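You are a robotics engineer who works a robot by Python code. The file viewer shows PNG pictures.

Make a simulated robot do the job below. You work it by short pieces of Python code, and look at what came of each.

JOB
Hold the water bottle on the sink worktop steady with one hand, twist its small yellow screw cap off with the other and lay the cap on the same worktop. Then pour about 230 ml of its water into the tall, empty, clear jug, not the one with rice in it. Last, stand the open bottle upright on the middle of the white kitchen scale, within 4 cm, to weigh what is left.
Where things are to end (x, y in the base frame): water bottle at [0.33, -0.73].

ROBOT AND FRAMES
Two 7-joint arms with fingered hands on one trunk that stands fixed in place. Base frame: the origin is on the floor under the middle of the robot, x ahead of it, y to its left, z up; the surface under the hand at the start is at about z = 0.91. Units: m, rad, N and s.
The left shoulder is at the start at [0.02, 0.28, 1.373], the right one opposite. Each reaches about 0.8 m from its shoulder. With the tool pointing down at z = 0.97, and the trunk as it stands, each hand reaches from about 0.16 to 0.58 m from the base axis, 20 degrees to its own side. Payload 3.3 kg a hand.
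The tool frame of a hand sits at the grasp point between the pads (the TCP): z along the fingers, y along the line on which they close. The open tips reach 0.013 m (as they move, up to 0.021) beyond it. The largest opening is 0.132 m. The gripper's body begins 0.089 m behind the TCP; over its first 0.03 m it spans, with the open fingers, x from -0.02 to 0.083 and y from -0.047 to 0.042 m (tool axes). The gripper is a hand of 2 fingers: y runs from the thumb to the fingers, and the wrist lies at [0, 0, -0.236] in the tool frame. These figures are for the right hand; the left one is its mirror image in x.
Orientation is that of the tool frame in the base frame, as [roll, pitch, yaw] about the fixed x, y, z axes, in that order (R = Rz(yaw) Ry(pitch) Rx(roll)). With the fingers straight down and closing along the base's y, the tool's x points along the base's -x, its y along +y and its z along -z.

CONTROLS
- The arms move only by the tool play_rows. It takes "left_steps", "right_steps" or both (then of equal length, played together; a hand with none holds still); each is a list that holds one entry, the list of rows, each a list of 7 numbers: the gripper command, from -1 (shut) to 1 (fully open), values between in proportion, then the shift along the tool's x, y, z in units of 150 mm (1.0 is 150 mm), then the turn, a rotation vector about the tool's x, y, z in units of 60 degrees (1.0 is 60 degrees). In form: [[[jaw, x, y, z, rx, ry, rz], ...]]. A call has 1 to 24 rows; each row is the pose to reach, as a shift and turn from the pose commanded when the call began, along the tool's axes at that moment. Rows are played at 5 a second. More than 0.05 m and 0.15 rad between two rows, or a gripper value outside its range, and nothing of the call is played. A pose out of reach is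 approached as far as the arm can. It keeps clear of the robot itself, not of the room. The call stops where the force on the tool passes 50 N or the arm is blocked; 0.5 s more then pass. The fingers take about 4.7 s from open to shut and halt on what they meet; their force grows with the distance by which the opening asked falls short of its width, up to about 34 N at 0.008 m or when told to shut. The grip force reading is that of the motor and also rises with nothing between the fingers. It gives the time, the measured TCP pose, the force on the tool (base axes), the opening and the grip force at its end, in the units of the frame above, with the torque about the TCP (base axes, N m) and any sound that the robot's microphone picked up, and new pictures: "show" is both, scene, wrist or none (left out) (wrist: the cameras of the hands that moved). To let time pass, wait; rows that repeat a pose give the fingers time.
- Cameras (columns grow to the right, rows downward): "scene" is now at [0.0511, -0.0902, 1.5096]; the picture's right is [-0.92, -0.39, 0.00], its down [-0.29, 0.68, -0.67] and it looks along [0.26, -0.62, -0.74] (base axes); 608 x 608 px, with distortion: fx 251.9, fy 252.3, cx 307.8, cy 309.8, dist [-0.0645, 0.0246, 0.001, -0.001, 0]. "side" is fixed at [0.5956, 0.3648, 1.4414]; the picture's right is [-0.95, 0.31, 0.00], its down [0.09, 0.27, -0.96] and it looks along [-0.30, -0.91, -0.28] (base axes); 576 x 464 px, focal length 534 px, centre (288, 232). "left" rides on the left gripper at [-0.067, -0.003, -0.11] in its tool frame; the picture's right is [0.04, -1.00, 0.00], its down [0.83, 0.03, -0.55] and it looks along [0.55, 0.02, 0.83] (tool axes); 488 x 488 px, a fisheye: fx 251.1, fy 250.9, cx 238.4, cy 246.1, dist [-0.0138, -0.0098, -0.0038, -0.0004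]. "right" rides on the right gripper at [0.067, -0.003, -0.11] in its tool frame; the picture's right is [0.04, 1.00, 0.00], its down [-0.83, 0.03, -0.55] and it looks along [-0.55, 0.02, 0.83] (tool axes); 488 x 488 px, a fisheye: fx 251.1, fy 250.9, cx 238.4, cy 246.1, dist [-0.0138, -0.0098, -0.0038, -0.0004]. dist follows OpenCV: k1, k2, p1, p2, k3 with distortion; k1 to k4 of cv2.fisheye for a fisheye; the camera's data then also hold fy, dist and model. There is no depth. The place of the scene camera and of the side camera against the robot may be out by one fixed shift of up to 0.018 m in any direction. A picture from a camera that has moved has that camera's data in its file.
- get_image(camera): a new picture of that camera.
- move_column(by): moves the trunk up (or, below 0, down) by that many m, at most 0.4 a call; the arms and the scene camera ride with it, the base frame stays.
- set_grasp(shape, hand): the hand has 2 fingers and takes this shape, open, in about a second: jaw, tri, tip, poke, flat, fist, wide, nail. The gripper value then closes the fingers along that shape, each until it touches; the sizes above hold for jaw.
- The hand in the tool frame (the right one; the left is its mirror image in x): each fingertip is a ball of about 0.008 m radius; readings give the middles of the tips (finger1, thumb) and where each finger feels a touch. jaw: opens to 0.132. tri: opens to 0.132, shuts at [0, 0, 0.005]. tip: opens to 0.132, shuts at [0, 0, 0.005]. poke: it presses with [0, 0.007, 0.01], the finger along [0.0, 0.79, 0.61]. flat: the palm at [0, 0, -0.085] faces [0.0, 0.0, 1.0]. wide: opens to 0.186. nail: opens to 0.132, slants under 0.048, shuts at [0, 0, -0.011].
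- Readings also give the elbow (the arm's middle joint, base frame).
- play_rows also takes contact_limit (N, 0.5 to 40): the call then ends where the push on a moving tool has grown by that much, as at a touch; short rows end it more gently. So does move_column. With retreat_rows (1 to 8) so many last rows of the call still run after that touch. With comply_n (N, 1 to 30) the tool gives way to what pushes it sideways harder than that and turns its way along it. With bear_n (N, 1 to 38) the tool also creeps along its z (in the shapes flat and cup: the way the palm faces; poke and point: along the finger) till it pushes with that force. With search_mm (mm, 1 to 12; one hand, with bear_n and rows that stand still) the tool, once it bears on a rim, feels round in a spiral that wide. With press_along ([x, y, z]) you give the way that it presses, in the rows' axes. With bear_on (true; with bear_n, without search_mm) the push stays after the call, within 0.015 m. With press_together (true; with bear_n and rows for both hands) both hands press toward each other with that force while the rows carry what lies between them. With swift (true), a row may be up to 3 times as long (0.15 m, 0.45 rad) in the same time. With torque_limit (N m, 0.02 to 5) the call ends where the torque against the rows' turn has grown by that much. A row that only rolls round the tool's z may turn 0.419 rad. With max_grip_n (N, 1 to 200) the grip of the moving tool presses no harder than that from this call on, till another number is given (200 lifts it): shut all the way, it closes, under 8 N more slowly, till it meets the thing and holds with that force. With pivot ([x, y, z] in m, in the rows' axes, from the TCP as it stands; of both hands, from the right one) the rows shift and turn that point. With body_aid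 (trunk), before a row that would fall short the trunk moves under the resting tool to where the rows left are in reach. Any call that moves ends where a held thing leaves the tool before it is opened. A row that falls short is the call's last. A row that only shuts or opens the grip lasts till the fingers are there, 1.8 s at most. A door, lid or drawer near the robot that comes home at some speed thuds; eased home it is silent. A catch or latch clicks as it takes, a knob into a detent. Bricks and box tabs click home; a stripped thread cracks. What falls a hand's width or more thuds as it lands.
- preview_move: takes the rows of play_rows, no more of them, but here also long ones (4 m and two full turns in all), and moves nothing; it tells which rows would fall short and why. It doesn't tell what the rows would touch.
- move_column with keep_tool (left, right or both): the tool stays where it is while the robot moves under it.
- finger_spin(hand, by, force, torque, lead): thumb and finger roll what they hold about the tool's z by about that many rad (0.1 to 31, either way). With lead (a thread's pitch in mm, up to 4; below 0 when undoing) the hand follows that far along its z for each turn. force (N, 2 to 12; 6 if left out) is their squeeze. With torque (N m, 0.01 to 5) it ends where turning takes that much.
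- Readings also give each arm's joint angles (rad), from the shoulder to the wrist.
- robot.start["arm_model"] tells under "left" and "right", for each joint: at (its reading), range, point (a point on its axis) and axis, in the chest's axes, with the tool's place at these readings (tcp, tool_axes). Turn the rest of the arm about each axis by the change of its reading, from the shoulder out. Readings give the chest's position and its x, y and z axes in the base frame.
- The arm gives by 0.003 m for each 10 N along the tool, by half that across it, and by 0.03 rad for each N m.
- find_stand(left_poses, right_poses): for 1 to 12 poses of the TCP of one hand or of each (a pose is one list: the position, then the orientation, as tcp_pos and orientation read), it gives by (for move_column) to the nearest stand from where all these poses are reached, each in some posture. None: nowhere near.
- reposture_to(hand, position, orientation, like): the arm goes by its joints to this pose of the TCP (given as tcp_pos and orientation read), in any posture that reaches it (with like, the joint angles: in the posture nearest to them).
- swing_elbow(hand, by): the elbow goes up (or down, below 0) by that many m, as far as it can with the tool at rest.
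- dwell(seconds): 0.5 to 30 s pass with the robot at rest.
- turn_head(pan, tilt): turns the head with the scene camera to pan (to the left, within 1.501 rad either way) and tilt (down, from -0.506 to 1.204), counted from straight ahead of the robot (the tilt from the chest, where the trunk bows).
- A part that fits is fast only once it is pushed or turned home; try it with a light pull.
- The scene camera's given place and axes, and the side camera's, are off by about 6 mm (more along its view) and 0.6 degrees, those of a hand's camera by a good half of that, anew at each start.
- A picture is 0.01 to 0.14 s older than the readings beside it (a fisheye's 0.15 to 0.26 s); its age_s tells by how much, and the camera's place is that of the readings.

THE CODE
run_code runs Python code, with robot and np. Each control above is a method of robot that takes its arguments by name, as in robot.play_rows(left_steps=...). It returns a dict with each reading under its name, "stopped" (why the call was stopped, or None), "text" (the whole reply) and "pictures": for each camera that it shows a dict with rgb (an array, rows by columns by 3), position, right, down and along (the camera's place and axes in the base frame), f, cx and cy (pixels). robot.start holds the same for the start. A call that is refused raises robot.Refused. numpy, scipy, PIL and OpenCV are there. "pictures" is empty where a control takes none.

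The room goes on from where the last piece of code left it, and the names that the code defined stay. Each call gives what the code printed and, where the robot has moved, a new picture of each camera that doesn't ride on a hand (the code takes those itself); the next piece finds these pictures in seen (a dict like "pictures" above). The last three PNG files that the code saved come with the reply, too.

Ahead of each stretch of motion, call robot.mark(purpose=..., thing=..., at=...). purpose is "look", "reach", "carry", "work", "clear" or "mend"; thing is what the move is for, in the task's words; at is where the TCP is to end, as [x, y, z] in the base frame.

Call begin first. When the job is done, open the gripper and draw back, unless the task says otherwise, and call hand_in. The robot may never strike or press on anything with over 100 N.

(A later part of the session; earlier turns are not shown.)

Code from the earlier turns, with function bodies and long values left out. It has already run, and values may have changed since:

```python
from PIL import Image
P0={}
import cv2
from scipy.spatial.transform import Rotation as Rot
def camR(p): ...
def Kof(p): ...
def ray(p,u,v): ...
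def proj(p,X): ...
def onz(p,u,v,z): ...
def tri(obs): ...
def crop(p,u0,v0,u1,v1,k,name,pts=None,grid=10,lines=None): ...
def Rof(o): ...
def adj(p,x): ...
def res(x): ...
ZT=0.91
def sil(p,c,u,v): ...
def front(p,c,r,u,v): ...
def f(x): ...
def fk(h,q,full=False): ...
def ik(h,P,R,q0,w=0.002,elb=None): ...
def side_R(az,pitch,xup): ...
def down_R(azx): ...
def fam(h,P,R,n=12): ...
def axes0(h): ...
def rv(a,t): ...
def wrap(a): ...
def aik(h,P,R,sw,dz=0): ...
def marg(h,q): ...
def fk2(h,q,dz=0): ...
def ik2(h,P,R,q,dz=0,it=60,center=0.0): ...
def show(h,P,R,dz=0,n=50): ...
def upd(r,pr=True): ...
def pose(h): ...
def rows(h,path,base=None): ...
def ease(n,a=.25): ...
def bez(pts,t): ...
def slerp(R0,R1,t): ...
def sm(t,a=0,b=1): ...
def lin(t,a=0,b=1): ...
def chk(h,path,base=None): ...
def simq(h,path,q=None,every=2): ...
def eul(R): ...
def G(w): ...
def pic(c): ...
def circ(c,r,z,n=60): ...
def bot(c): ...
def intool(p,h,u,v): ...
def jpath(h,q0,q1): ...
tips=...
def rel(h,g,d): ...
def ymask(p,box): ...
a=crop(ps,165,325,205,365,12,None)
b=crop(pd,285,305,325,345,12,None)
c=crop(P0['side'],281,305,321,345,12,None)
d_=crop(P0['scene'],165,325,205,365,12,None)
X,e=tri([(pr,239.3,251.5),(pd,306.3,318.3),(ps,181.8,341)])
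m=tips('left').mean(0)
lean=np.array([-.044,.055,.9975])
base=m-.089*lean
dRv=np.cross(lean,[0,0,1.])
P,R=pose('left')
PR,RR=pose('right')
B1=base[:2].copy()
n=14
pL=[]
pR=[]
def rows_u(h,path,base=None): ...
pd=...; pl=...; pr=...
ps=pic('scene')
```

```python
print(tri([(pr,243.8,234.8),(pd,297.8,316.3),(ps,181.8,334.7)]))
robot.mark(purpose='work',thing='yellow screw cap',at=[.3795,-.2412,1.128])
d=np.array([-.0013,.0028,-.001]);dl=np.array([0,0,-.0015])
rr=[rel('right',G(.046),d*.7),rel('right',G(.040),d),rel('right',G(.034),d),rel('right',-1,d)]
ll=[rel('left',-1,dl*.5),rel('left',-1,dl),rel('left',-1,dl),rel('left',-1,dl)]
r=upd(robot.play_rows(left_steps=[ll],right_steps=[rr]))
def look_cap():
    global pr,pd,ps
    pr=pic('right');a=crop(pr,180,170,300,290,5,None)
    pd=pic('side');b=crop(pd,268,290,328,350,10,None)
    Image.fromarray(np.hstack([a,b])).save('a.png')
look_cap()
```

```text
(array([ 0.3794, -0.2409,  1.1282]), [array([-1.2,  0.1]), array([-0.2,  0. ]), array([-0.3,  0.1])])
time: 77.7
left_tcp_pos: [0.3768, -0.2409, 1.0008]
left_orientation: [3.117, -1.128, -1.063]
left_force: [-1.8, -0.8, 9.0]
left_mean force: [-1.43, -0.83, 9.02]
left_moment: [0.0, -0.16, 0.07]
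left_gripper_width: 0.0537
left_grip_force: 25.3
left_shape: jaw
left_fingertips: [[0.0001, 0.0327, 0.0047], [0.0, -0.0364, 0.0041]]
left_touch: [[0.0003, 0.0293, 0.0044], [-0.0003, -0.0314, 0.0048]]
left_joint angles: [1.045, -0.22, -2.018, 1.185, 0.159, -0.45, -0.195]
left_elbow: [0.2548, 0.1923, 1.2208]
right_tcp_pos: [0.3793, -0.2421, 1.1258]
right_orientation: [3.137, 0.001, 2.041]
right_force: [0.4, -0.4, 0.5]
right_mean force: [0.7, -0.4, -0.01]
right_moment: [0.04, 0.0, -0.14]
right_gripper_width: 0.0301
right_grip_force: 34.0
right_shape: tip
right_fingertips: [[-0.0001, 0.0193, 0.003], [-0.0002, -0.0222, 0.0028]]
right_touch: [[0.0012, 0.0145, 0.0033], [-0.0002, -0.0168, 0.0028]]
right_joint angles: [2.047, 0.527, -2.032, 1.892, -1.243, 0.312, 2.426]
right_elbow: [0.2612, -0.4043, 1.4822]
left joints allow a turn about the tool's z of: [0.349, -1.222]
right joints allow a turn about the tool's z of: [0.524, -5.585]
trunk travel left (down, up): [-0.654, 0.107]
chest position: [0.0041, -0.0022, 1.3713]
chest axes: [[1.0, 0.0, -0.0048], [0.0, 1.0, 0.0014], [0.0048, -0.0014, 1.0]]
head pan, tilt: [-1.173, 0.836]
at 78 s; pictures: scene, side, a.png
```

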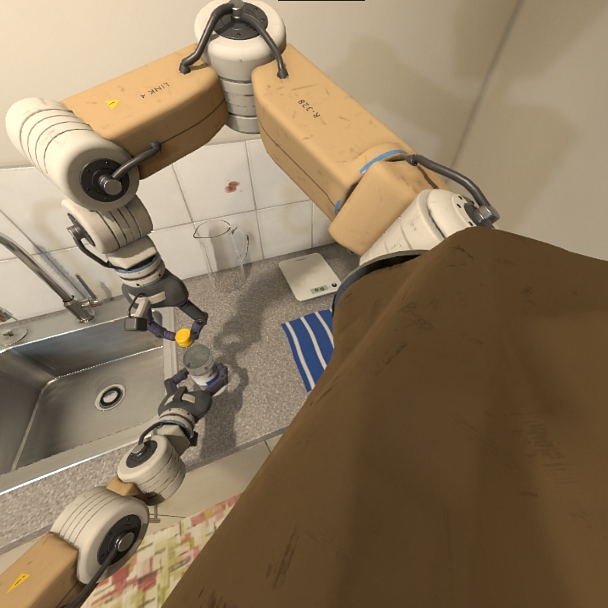

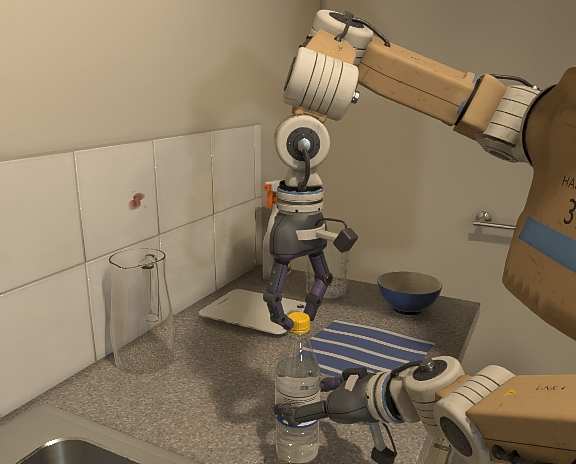

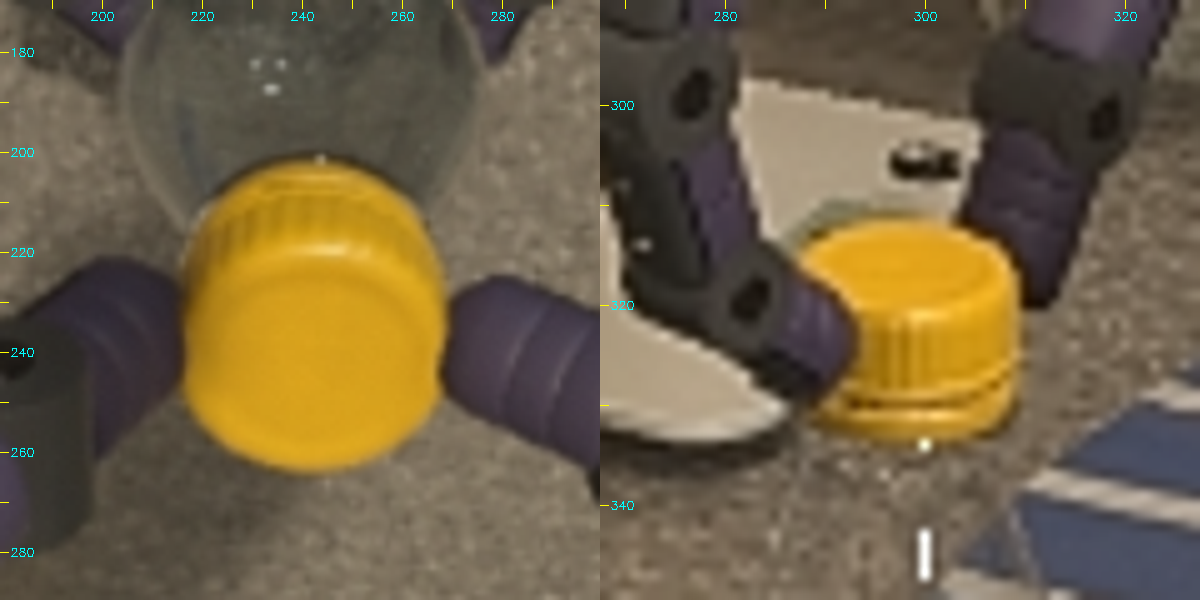

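```python
def twist(angs,pitch=.003,c=np.array([0,-.0013,0])):
    out=[]
    for a in angs:
        sh=c-rv([0,0,1],-a)@c+np.array([0,0,-pitch*a/2/np.pi])
        out.append([-1]+[float(x) for x in sh/.15]+[0,0,float(-a/(np.pi/3))])
    return [out]
def brief(r,hs=('left','right')):
    print('t',r['time'],'stopped',r['stopped'],[ (k,v) for k,v in r.items() if 'sound' in k or 'heard' in k])
    for h in hs: print({k[len(h)+1:]:v for k,v in r.items() if k.startswith(h+'_') and 'elbow' not in k and 'shape' not in k})
r=upd(robot.play_rows(right_steps=twist([.04,.1,.18,.28,.38,.48,.59,.7])),False);brief(r)
look_cap();pl=pic('left');crop(pl,100,40,380,440,2,'b.png',grid=20)
```

```text
t 79.8 stopped None []
{'tcp_pos': [0.377, -0.2403, 1.0007], 'orientation': [3.116, -1.128, -1.056], 'force': [0.9, 0.1, 9.0], 'moment': [-0.01, -0.14, 0.08], 'gripper_width': 0.0536, 'grip_force': 25.3, 'fingertips': [[0.0001, 0.034, 0.0054], [-0.0005, -0.0351, 0.0044]], 'touch': [[0.0, 0.0287, 0.0036], [0.0004, -0.0303, 0.0043]], 'joint angles': [1.04, -0.22, -2.019, 1.183, 0.164, -0.454, -0.197]}
{'tcp_pos': [0.3771, -0.2419, 1.1267], 'orientation': [-3.139, 0.002, 2.741], 'force': [-1.1, -0.6, 0.5], 'moment': [-0.02, 0.03, -0.03], 'gripper_width': 0.0301, 'grip_force': 33.7, 'fingertips': [[-0.0001, 0.0188, 0.0034], [-0.0001, -0.0209, 0.0038]], 'touch': [[-0.0017, 0.0146, 0.0035], [0.0005, -0.0161, 0.0028]], 'joint angles': [2.08, 0.508, -2.089, 1.899, -1.192, 0.33, 1.738]}
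at 80 s; pictures: scene, side, a.png, b.png
```

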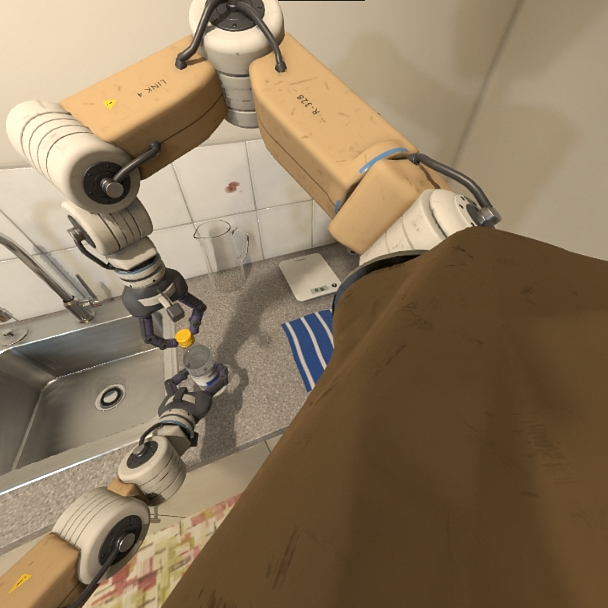

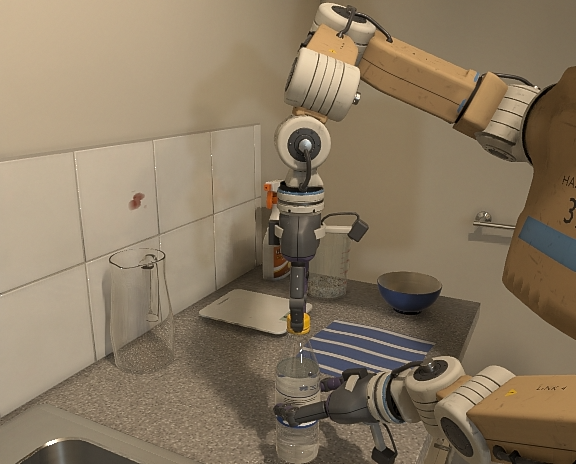

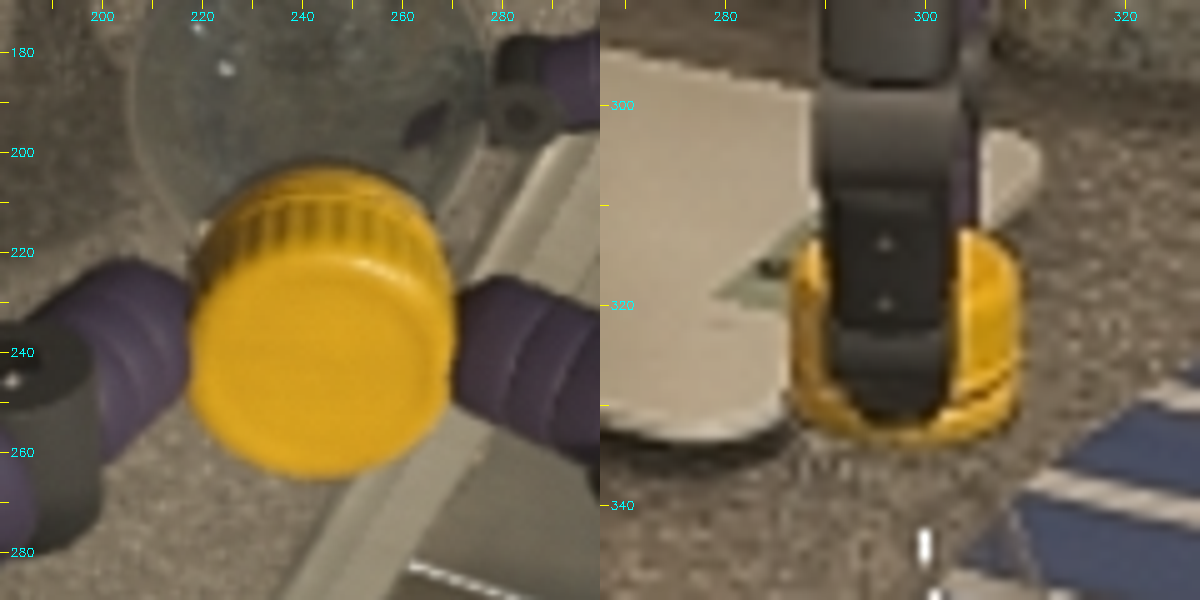

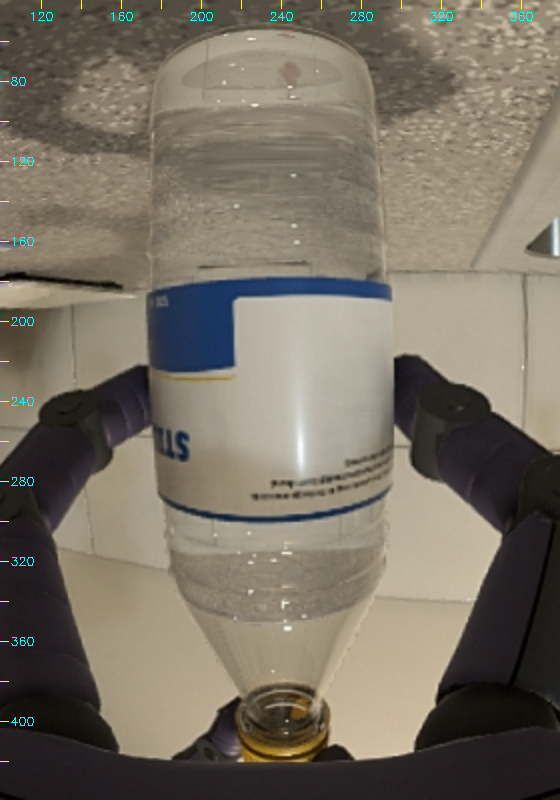

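```python
r=upd(robot.play_rows(right_steps=twist(2.3*ease(9,.2),c=np.array([-.0005,-.001,0]))),False);brief(r)
look_cap();pl=pic('left');crop(pl,180,340,310,440,5,'b.png')
```

```text
t 82.0 stopped None []
{'tcp_pos': [0.3761, -0.2398, 1.0004], 'orientation': [3.118, -1.127, -1.061], 'force': [0.4, -0.1, 9.9], 'moment': [-0.01, -0.14, 0.03], 'gripper_width': 0.0536, 'grip_force': 24.8, 'fingertips': [[0.0001, 0.034, 0.0054], [-0.0005, -0.0351, 0.0044]], 'touch': [[0.0006, 0.0289, 0.004], [-0.0004, -0.0292, 0.0048]], 'joint angles': [1.042, -0.218, -2.019, 1.185, 0.162, -0.45, -0.199]}
{'tcp_pos': [0.3787, -0.2433, 1.1267], 'orientation': [-3.141, -0.002, -1.244], 'force': [0.5, -1.1, -0.4], 'moment': [0.01, 0.05, -0.01], 'gripper_width': 0.0301, 'grip_force': 34.1, 'fingertips': [[-0.0001, 0.0188, 0.0034], [-0.0001, -0.0209, 0.0038]], 'touch': [[-0.0008, 0.0152, 0.0024], [0.0, -0.0159, 0.004]], 'joint angles': [2.154, 0.475, -2.204, 1.915, -1.084, 0.365, -0.531]}
at 82 s; pictures: scene, side, a.png, b.png
```

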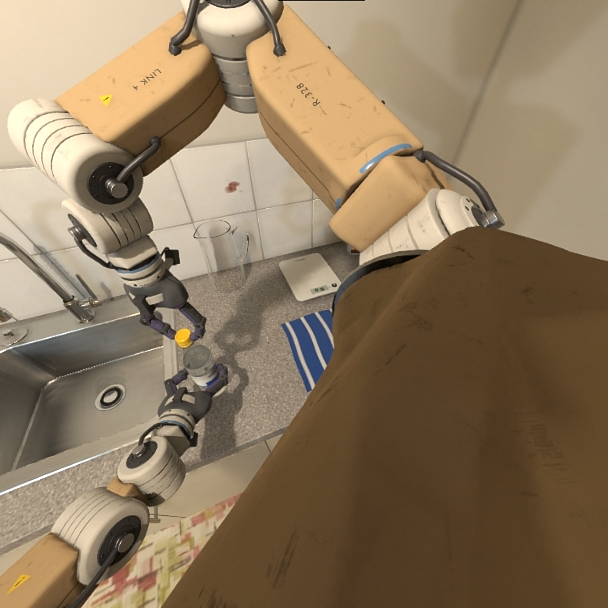

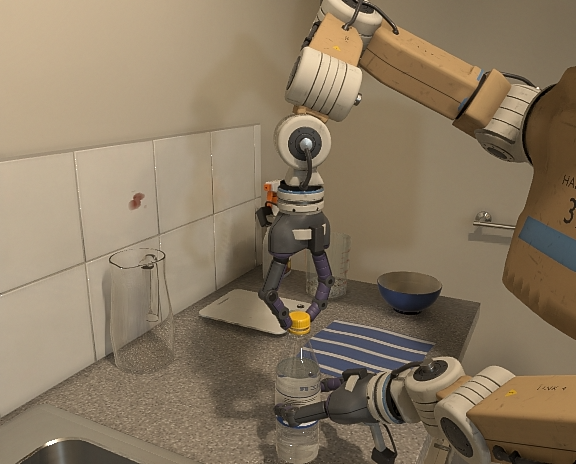

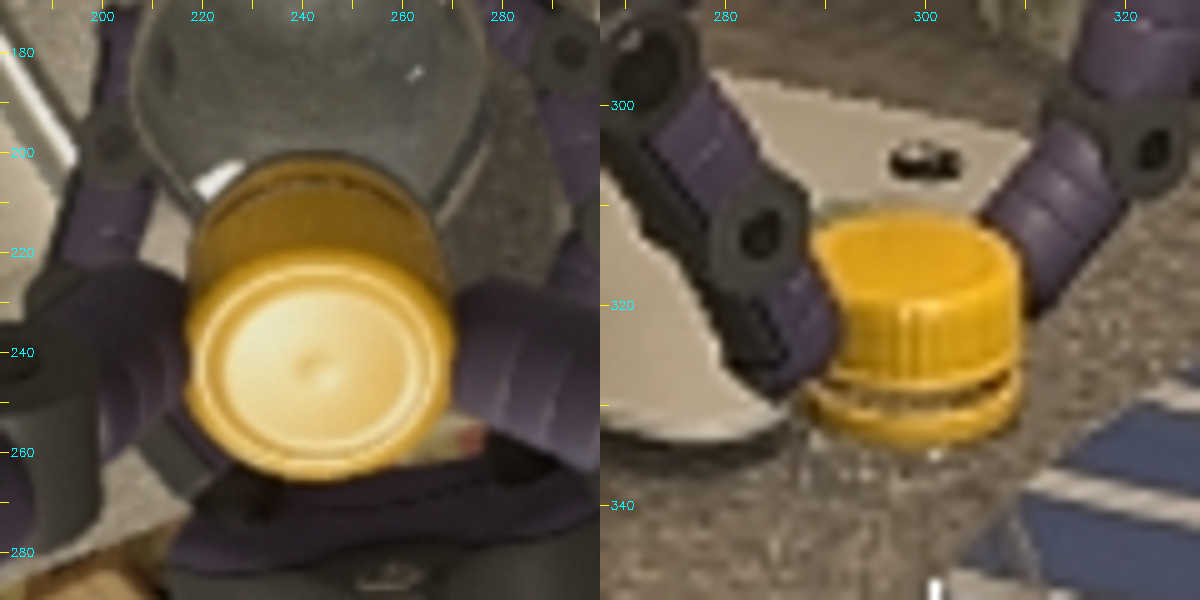

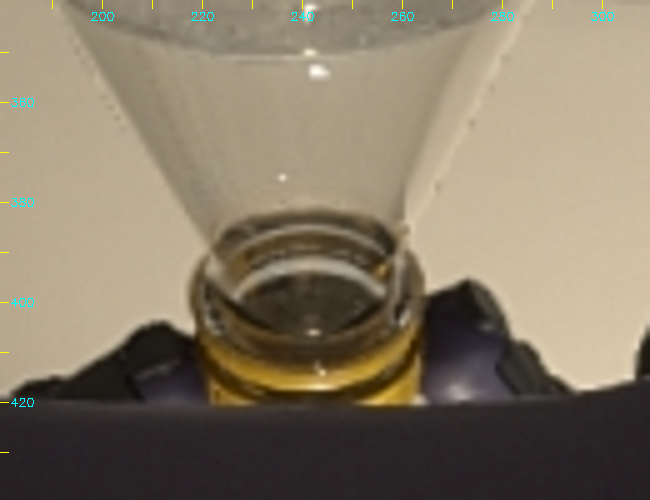

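```python
rw=twist(2.3*ease(9,.2),c=np.array([-.0005,-.001,0]))
last=rw[0][-1]
rw[0]+= [last[:3]+[last[3]-dz/.15]+last[4:] for dz in (.001,.002)]
r=upd(robot.play_rows(right_steps=rw),False);brief(r)
look_cap()
```

```text
t 84.4 stopped None []
{'tcp_pos': [0.376, -0.2399, 1.0004], 'orientation': [3.118, -1.127, -1.063], 'force': [0.0, -1.1, 9.5], 'moment': [0.03, -0.19, -0.02], 'gripper_width': 0.0536, 'grip_force': 25.0, 'fingertips': [[0.0001, 0.034, 0.0054], [-0.0005, -0.0351, 0.0044]], 'touch': [[-0.0005, 0.0287, 0.0042], [-0.0009, -0.0295, 0.0036]], 'joint angles': [1.045, -0.218, -2.018, 1.189, 0.159, -0.452, -0.197]}
{'tcp_pos': [0.3793, -0.2408, 1.1325], 'orientation': [3.137, -0.003, 1.058], 'force': [-0.2, -0.2, -0.8], 'moment': [0.0, 0.01, -0.02], 'gripper_width': 0.0301, 'grip_force': 34.1, 'fingertips': [[-0.0001, 0.0188, 0.0034], [-0.0001, -0.0209, 0.0038]], 'touch': [[-0.0009, 0.0154, 0.0022], [0.0002, -0.016, 0.0025]], 'joint angles': [2.201, 0.456, -2.253, 1.918, -1.033, 0.393, -2.824]}
at 84 s; pictures: scene, side, a.png
```

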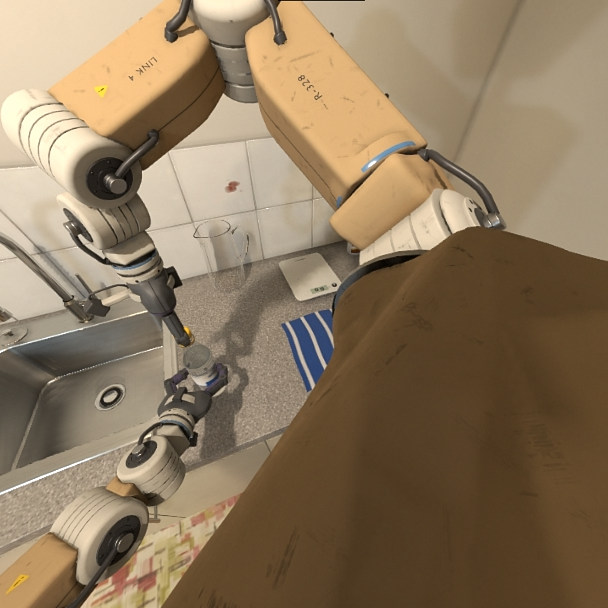

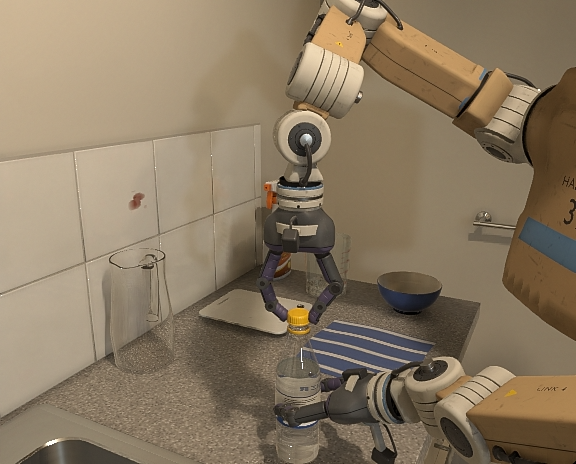

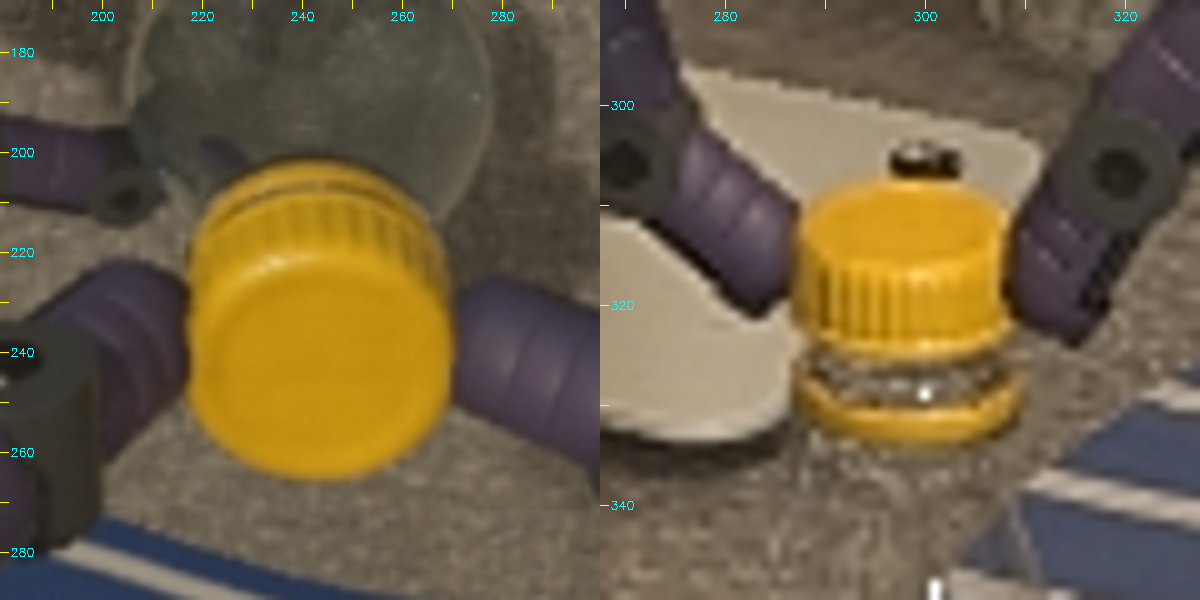

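```python
B1=np.array([.3790,-.2420])
P,R=pose('right');CAPD=np.array([.41,-.39,.93]);RD=down_R(-60)
up=[(-1,P+[0,0,z],R) for z in (.004,.011,.02,.03)]
S0=P+[0,0,.03]
pathC=up+[(-1,bez([S0,S0+[0.005,-.04,.03],np.r_[CAPD[:2],1.17],np.r_[CAPD[:2],1.05],CAPD],t),slerp(R,RD,u)) for t,u in zip(np.sin(np.arange(1,19)/18*np.pi/2)**1.2,ease(18,.18))]
chk('right',pathC);q=simq('right',pathC,every=4)
AZG,PIT=30,15
RG_=side_R(AZG,PIT,-1);GR=np.r_[B1,1.005];pre=GR-.085*RG_[:,2]
p2=[(1,bez([CAPD,CAPD+[0,0,.1],pre-.05*RG_[:,2],pre],t),slerp(RD,RG_,t)) for t in ease(20,.2)]
q=simq('right',p2+[(1,GR,RG_)],q,every=4)
JUG=np.array([.5704,-.5848,1.1215])
def pour_pose(az,th,lip,hl=.118):
    R0=side_R(az,PIT,-1);f=np.array([np.cos(np.radians(az)),np.sin(np.radians(az)),0]);dd=np.cross(f,[0,0,1.])
    D=rv(f,np.radians(th));return np.array(lip)-D@(np.array([0,0,hl])+.011*dd),D@R0
for az in (-15,-30):
    print(az);dd=np.array([np.sin(np.radians(az)),-np.cos(np.radians(az)),0])
    p3=[(-1,*pour_pose(az,th,JUG+[0,0,z]-k*dd)) for th,z,k in [(0,.08,.13),(30,.06,.07),(60,.04,.025),(88,.03,.015)]]
    q3=simq('right',p3,q,every=1)
p4=[(-1,np.array([.40,-.58,1.09]),side_R(-35,PIT,-1)),(-1,np.array([.325,-.722,1.025]),side_R(-55,PIT,-1))]
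simq('right',p3[::-1]+p4,q3,every=1)
allp=[pathC[3],pathC[8],pathC[12],pathC[16],pathC[-1],p2[5],p2[9],p2[13],p2[-1],(1,GR,RG_)]+p3+[p3[1]]+p4
try: print(robot.preview_move(right_steps=rows_u('right',allp))['text'])
except robot.Refused as ex: print(ex)
print([robot.get_image(camera='side').get('right_force') for i in range(3)])
```

```text
right 22 max step [0.0264 0.1426]
0 [ 0.379 -0.241  1.136] [ 2.2   0.45 -2.26  1.91 -1.03  0.41 -2.83] [ 0.25 -0.39  1.52] 0.0 0.17
4 [ 0.381 -0.25   1.168] [ 2.3   0.46 -2.29  1.89 -1.04  0.5  -2.85] [ 0.23 -0.39  1.54] 0.0 0.16
8 [ 0.395 -0.323  1.16 ] [ 2.25  0.64 -2.29  1.79 -1.18  0.45 -2.67] [ 0.22 -0.44  1.51] 0.0 0.27
12 [ 0.407 -0.377  1.08 ] [ 1.99  0.77 -2.25  1.65 -1.18  0.27 -2.31] [ 0.23 -0.47  1.45] 0.0 0.29
16 [ 0.41  -0.389  0.983] [ 1.66  0.78 -2.13  1.47 -1.08  0.11 -1.87] [ 0.25 -0.47  1.38] 0.0 0.38
20 [ 0.41  -0.39   0.932] [ 1.47  0.75 -2.02  1.34 -1.04  0.04 -1.5 ] [ 0.25 -0.46  1.34] 0.0 0.42
21 [ 0.41 -0.39  0.93] [ 1.46  0.75 -2.01  1.33 -1.05  0.04 -1.48] [ 0.25 -0.46  1.34] 0.0 0.42
0 [ 0.41  -0.39   0.932] [ 1.46  0.76 -2.    1.34 -1.05  0.04 -1.48] [ 0.25 -0.46  1.34] 0.0 0.42
4 [ 0.397 -0.382  0.977] [ 1.47  1.04 -1.87  1.56 -0.98  0.12 -1.32] [ 0.19 -0.52  1.35] 0.0 0.49
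8 [ 0.355 -0.354  1.015] [ 1.29  1.43 -1.73  1.92 -0.64  0.15 -1.05] [ 0.09 -0.56  1.35] 0.0 0.59
12 [ 0.313 -0.319  1.03 ] [ 0.94  1.61 -1.86  2.16  0.09  0.09 -0.92] [ 0.03 -0.57  1.36] 0.0 0.36
16 [ 0.302 -0.289  1.029] [ 0.51  1.38 -1.97  2.15  0.89  0.06 -0.9 ] [ 0.05 -0.56  1.3 ] 0.0 0.37
20 [ 0.379 -0.242  1.005] [ 0.43  1.09 -1.71  1.95  0.85 -0.09 -0.79] [ 0.08 -0.53  1.23] 0.0 0.57
-15
0 [ 0.607 -0.449  1.084] [ 0.8   0.93 -1.37  1.5   0.48 -0.72 -0.3 ] [ 0.17 -0.5   1.24] 0.0 0.99
1 [ 0.606 -0.451  1.085] [ 0.68  0.97 -1.21  1.47  0.43 -0.49  0.19] [ 0.15 -0.51  1.24] 0.0 1.04
2 [ 0.605 -0.457  1.112] [ 0.58  1.01 -1.06  1.46  0.43 -0.29  0.66] [ 0.13 -0.51  1.23] 0.0 1.03
3 [ 0.605 -0.456  1.158] [ 0.51  1.01 -0.92  1.51  0.46 -0.21  1.07] [ 0.12 -0.52  1.23] 0.0 1.01
-30
0 [ 0.641 -0.463  1.084] [ 0.85  0.68 -1.29  1.22  0.53 -0.92 -0.37] [ 0.21 -0.44  1.22] 0.0 0.93
1 [ 0.64  -0.465  1.085] [ 0.69  0.71 -1.05  1.27  0.51 -0.69  0.01] [ 0.18 -0.45  1.2 ] 0.0 0.96
2 [ 0.637 -0.47   1.112] [ 0.56  0.74 -0.84  1.33  0.49 -0.5   0.4 ] [ 0.16 -0.46  1.19] 0.0 0.98
3 [ 0.637 -0.469  1.158] [ 0.49  0.71 -0.66  1.4   0.49 -0.4   0.74] [ 0.15 -0.46  1.18] 0.0 0.97
0 [ 0.637 -0.469  1.158] [ 0.49  0.71 -0.66  1.4   0.49 -0.4   0.74] [ 0.15 -0.46  1.18] 0.0 0.97
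1 [ 0.637 -0.47   1.112] [ 0.55  0.73 -0.82  1.33  0.48 -0.5   0.39] [ 0.16 -0.46  1.19] 0.0 0.98
2 [ 0.64  -0.465  1.085] [ 0.67  0.7  -1.    1.27  0.51 -0.68 -0.02] [ 0.18 -0.45  1.2 ] 0.0 0.96
3 [ 0.641 -0.463  1.084] [ 0.81  0.66 -1.22  1.22  0.56 -0.89 -0.44] [ 0.21 -0.44  1.21] 0.0 0.91
4 [ 0.4  -0.58  1.09] [ 0.4   1.32 -1.48  1.98  1.33 -0.92 -0.62] [ 0.06 -0.56  1.28] 0.0 0.14
5 [ 0.325 -0.722  1.025] [ 0.25  1.33 -1.43  1.55  1.03 -1.03  0.01] [ 0.05 -0.56  1.28] 0.0 0.44
every row is in reach
right fingertips at the last pose, as now bent (base frame): [[0.344, -0.716, 1.024], [0.311, -0.738, 1.025]]
[None, None, None]
at 84 s; pictures: scene, side
```

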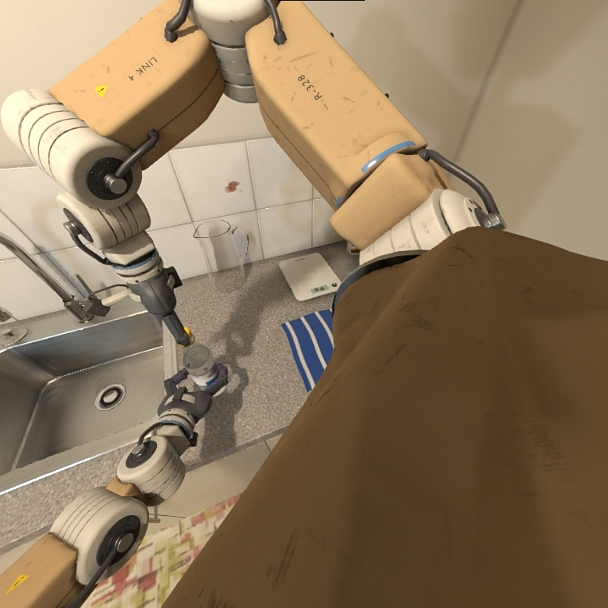

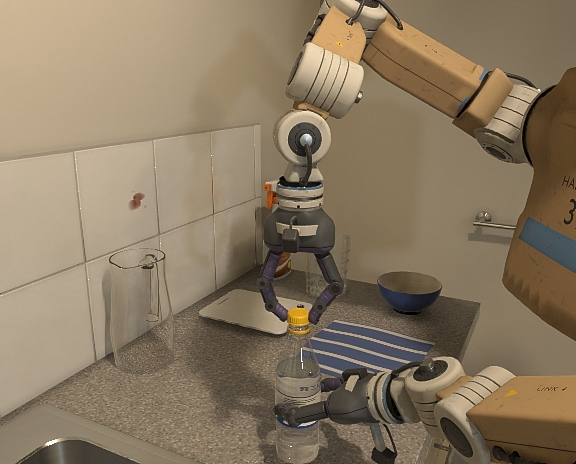

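```python
robot.mark(purpose='carry',thing='yellow screw cap',at=[.41,-.39,.922])
r=upd(robot.play_rows(right_steps=rows('right',pathC)),False);brief(r)
if not r['stopped'] and r['right_gripper_width']>.02:
    r=upd(robot.play_rows(right_steps=[[rel('right',-1,[0,0,-z]) for z in np.arange(.002,.0141,.0015)]],contact_limit=2.5),False);brief(r,['right'])
pr=pic('right');crop(pr,0,0,488,488,2,'a.png',grid=20)
pd=pic('side');crop(pd,220,290,360,464,5,'b.png')
```

```text
t 89.5 stopped None []
{'tcp_pos': [0.3759, -0.2398, 1.0004], 'orientation': [3.112, -1.125, -1.055], 'force': [0.2, 0.4, 9.1], 'moment': [0.01, -0.18, 0.0], 'gripper_width': 0.0536, 'grip_force': 24.6, 'fingertips': [[0.0001, 0.034, 0.0054], [-0.0005, -0.0351, 0.0044]], 'touch': [[0.0009, 0.029, 0.0044], [0.0, -0.0303, 0.0042]], 'joint angles': [1.045, -0.215, -2.016, 1.192, 0.154, -0.454, -0.194]}
{'tcp_pos': [0.4119, -0.3928, 0.9276], 'orientation': [3.136, 0.001, -1.045], 'force': [-0.3, -0.6, 0.8], 'moment': [0.0, 0.01, -0.01], 'gripper_width': 0.0301, 'grip_force': 34.0, 'fingertips': [[-0.0001, 0.0189, 0.0028], [-0.0001, -0.0209, 0.0038]], 'touch': [[-0.0008, 0.0153, 0.0032], [0.0002, -0.0162, 0.003]], 'joint angles': [1.489, 0.74, -2.068, 1.344, -1.019, 0.054, -1.463]}
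t 91.2 stopped stopped in row 6 (right hand): the force on the tool changed by as much as was asked; the commanded pose now lies on the row's line, as far along as the tool got []
{'tcp_pos': [0.4116, -0.3924, 0.9231], 'orientation': [3.137, 0.001, -1.045], 'force': [0.1, 0.2, -0.1], 'moment': [0.0, 0.01, 0.03], 'gripper_width': 0.0301, 'grip_force': 34.4, 'fingertips': [[-0.0001, 0.0189, 0.0028], [-0.0001, -0.0209, 0.0038]], 'touch': [[-0.002, 0.0146, 0.0033], [-0.0001, -0.0169, 0.0035]], 'joint angles': [1.477, 0.737, -2.07, 1.332, -1.009, 0.052, -1.468]}
at 91 s; pictures: scene, side, a.png, b.png
```

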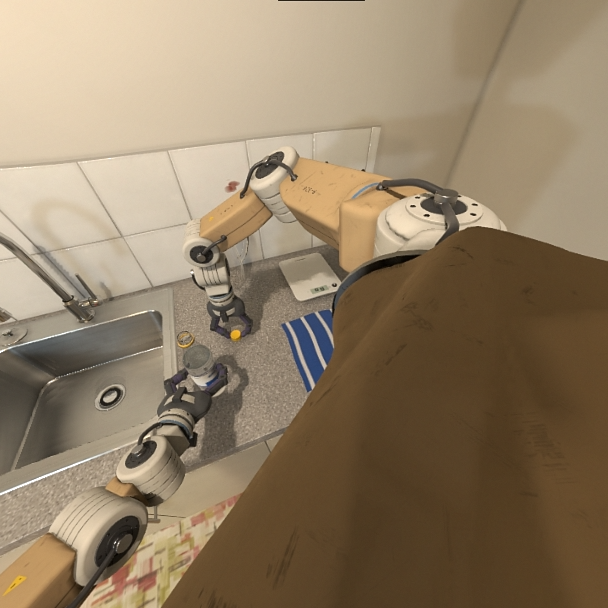

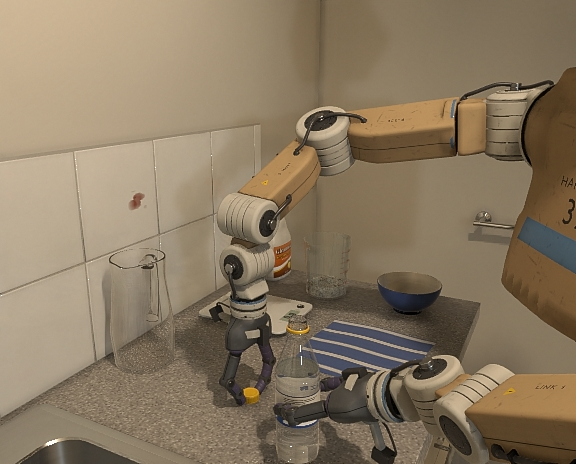

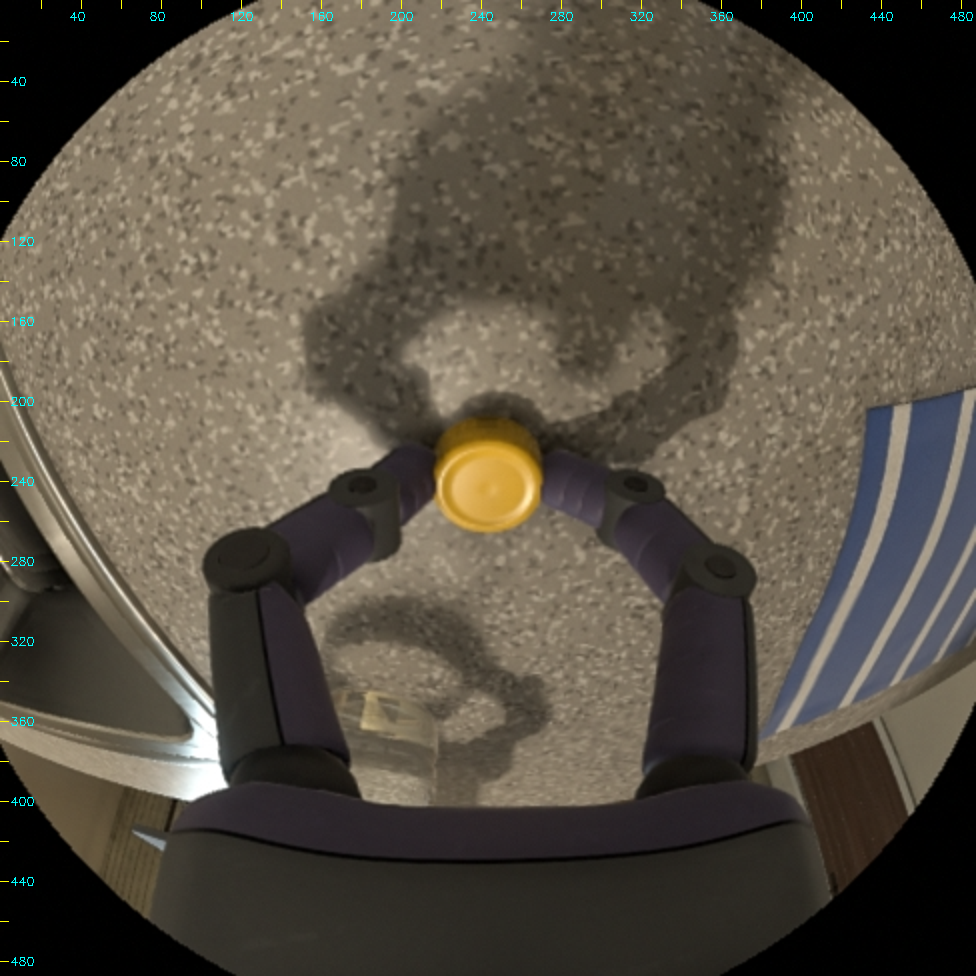

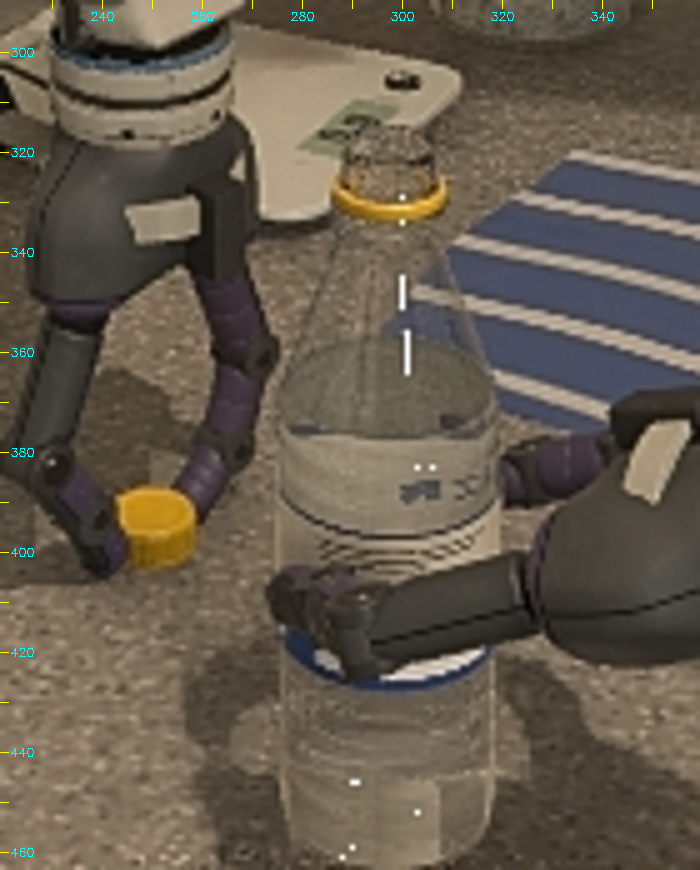

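```python
def handpts(h,w):
    sx=1 if h=='right' else -1;y=w/2+.008
    pts=[(0,sg*a,b,rr) for sg in(-1,1) for a,b,rr in[(y,.005,.009),(min(y+.012,.076),-.012,.011),(.047+.3*y,-.045,.012),(.034,-.09,.02)]]
    pts+=[(sx*.067,0,-.11,.022),(0,0,-.12,.035),(0,0,-.18,.04),(0,0,-.236,.06)]
    return np.array(pts)
def clear(h,path,c,top=1.125):
    out=[]
    for g,p,r_ in path:
        H=handpts(h,(g+1)*.066);X=p+H[:,:3]@r_.T
        db=np.hypot(np.linalg.norm(X[:,:2]-c,axis=1),np.maximum(0,X[:,2]-top))-.032-H[:,3]
        out.append((round(db.min(),3),round((X[:,2]-H[:,3]-ZT).min(),3)))
    return np.array(out).T
P,R=pose('right');PL,RLc=pose('left')
AZG,PIT=28,15
RG_=side_R(AZG,PIT,-1);GR=np.r_[B1,1.008]-.003*RG_[:,2];pre=GR-.075*RG_[:,2]
pR=[(G(.030),P+[0,0,.0003],R),(G(.038),P+[0,0,.0015],R),(G(.045),P+[0,0,.003],R)]
S0=P+[0,0,.003];ts=ease(21,.2)
pR+=[(G(.045+.055*lin(i+1,0,14)),bez([S0,S0+[0,0,.12],pre-.06*RG_[:,2]+[0.0,-.03,0],pre],t),slerp(R,RG_,lin(t,.02,1))) for i,t in enumerate(ts)]
pL=[(-1,PL+[0,0,.0015],RLc),(-1,PL+[0,0,.003],RLc)]+[(G(w),PL+[0,0,.003],RLc) for w in(.056,.064,.072,.080)]
S1=PL+[0,0,.003];EL=np.array([.295,-.05,1.10])
pL+=[(G(min(.105,.080+.006*(i+1))),bez([S1,S1-.1*RLc[:,2],EL],t),RLc) for i,t in enumerate(ease(18,.4))]
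chk('right',pR);chk('left',pL)
print(clear('right',pR,B1));print(clear('left',pL,B1))
print(robot.preview_move(left_steps=rows('left',pL),right_steps=rows('right',pR))['text'])
```

```text
right 24 max step [0.017  0.1201]
left 24 max step [0.0218 0.    ]
[[ 0.066  0.066  0.066  0.067  0.071  0.084  0.098  0.104  0.101  0.098  0.094  0.09   0.086  0.082  0.08   0.077  0.075  0.072  0.069  0.064  0.059  0.054
   0.051  0.05 ]
 [-0.001  0.     0.002  0.004  0.012  0.022  0.035  0.048  0.06   0.069  0.077  0.083  0.089  0.093  0.096  0.098  0.1    0.102  0.091  0.08   0.071  0.065
   0.061  0.06 ]]
[[-0.034 -0.034 -0.007 -0.003  0.001  0.005  0.008  0.012  0.015  0.02   0.025  0.032  0.043  0.055  0.07   0.086  0.103  0.12   0.134  0.146  0.156  0.163
   0.167  0.168]
 [ 0.058  0.059  0.059  0.059  0.059  0.059  0.06   0.061  0.064  0.068  0.073  0.08   0.087  0.096  0.105  0.114  0.123  0.131  0.138  0.144  0.149  0.153
   0.155  0.155]]
every row is in reach
left fingertips at the last pose, as now bent (base frame): [[0.268, -0.069, 1.097], [0.329, -0.036, 1.097]]
right fingertips at the last pose, as now bent (base frame): [[0.305, -0.259, 1.026], [0.324, -0.294, 1.026]]
at 91 s; pictures: scene, side
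```

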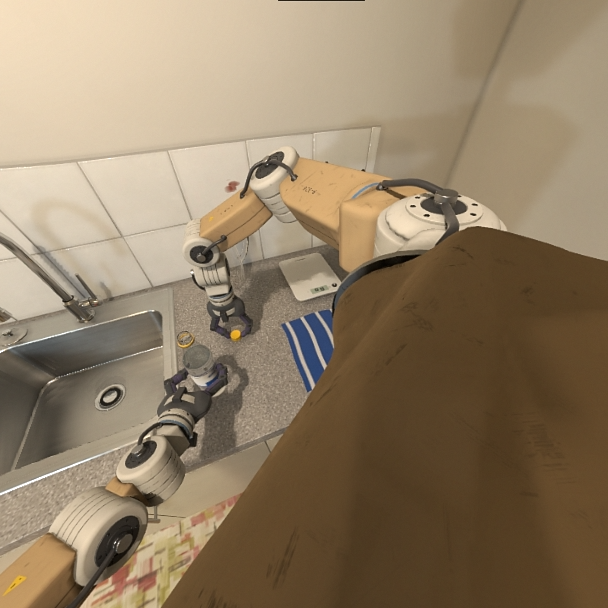

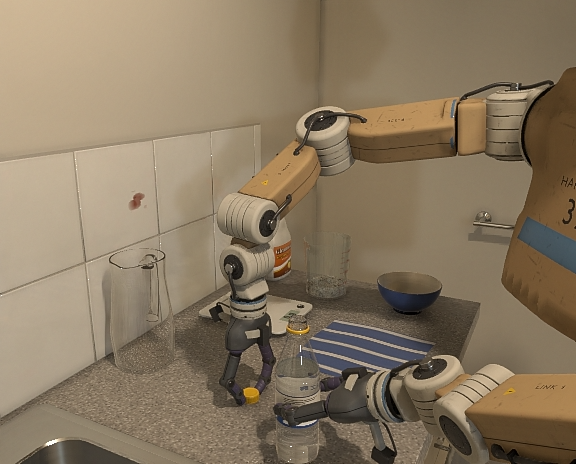

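```python
robot.mark(purpose='clear',thing='yellow screw cap',at=[.41,-.39,.926])
ll=[rel('left',-1,[0,0,.0015]),rel('left',-1,[0,0,.003]),rel('left',G(.052),[0,0,.0035]),rel('left',G(.082),[0,0,.0035])]
rr=[rel('right',G(.028),[0,0,.0002]),rel('right',G(.035),[0,0,.0008]),rel('right',G(.04),[0,0,.0025]),rel('right',G(.055),[0,0,.0025])]
r=upd(robot.play_rows(left_steps=[ll],right_steps=[rr]),False);brief(r)
assert r['left_gripper_width']>.074 and r['right_gripper_width']>.042
P,R=pose('right');PL,RLc=pose('left')
ts=ease(20,.2)
pR=[(G(.055+.045*lin(i+1,0,12)),bez([P,P+[0,0,.12],pre-.06*RG_[:,2]+[0.0,-.03,0],pre],t),slerp(R,RG_,lin(t,.02,1))) for i,t in enumerate(ts)]
pL=[(G(min(.105,.082+.005*(i+1))),bez([PL,PL-.1*RLc[:,2],EL],t),RLc) for i,t in enumerate(ts)]
robot.mark(purpose='reach',thing='water bottle',at=[float(a) for a in GR])
r=upd(robot.play_rows(left_steps=rows('left',pL),right_steps=rows('right',pR)),False);brief(r)
def bot(c): return np.r_[circ(c,.0125,1.124),circ(c,.0155,1.1095),circ(c,.0325,1.0215),circ(c,.0325,.972),circ(c,.030,.913),circ(c,.0295,1.049)]
pr=pic('right');crop(pr,0,0,488,488,2,'a.png',grid=20,pts=proj(pr,bot(B1)))
pd=pic('side');crop(pd,220,290,360,464,5,'b.png',pts=proj(pd,bot(B1)))
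pl=pic('left');crop(pl,0,0,488,488,2,'c.png',grid=20,pts=proj(pl,np.r_[bot(B1),circ(JUG,.049,JUG[2])]))
```

```text
t 92.9 stopped None []
{'tcp_pos': [0.3766, -0.24, 1.0043], 'orientation': [3.109, -1.123, -1.056], 'force': [-0.7, 0.0, -0.6], 'moment': [-0.01, 0.01, -0.01], 'gripper_width': 0.0821, 'grip_force': 0.1, 'fingertips': [[0.0, 0.0504, 0.0049], [0.0003, -0.0508, 0.004]], 'joint angles': [1.054, -0.209, -2.007, 1.208, 0.145, -0.463, -0.194]}
{'tcp_pos': [0.4123, -0.3908, 0.9243], 'orientation': [3.136, 0.001, -1.045], 'force': [0.0, -1.1, -0.1], 'moment': [0.01, 0.05, -0.01], 'gripper_width': 0.055, 'grip_force': 0.1, 'fingertips': [[0.0002, 0.0353, 0.0047], [0.0003, -0.0368, 0.0043]], 'joint angles': [1.48, 0.735, -2.068, 1.335, -1.012, 0.052, -1.464]}
t 97.3 stopped None []
{'tcp_pos': [0.2929, -0.0476, 1.1002], 'orientation': [3.109, -1.123, -1.056], 'force': [-0.5, 0.1, 0.2], 'moment': [-0.03, 0.02, -0.02], 'gripper_width': 0.1018, 'grip_force': 0.1, 'fingertips': [[-0.0002, 0.0599, 0.0059], [0.0, -0.0611, 0.0055]], 'joint angles': [1.243, 0.457, -2.121, 2.311, 0.405, -0.833, -0.524]}
{'tcp_pos': [0.3111, -0.2802, 1.0278], 'orientation': [-3.123, 1.311, -2.639], 'force': [-0.6, -0.4, 0.4], 'moment': [-0.02, 0.0, -0.02], 'gripper_width': 0.0996, 'grip_force': 0.0, 'fingertips': [[0.0003, 0.0579, 0.0055], [-0.0003, -0.058, 0.0061]], 'joint angles': [0.553, 1.216, -2.154, 2.122, 1.187, -0.007, -0.895]}
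at 97 s; pictures: scene, side, a.png, b.png, c.png
```

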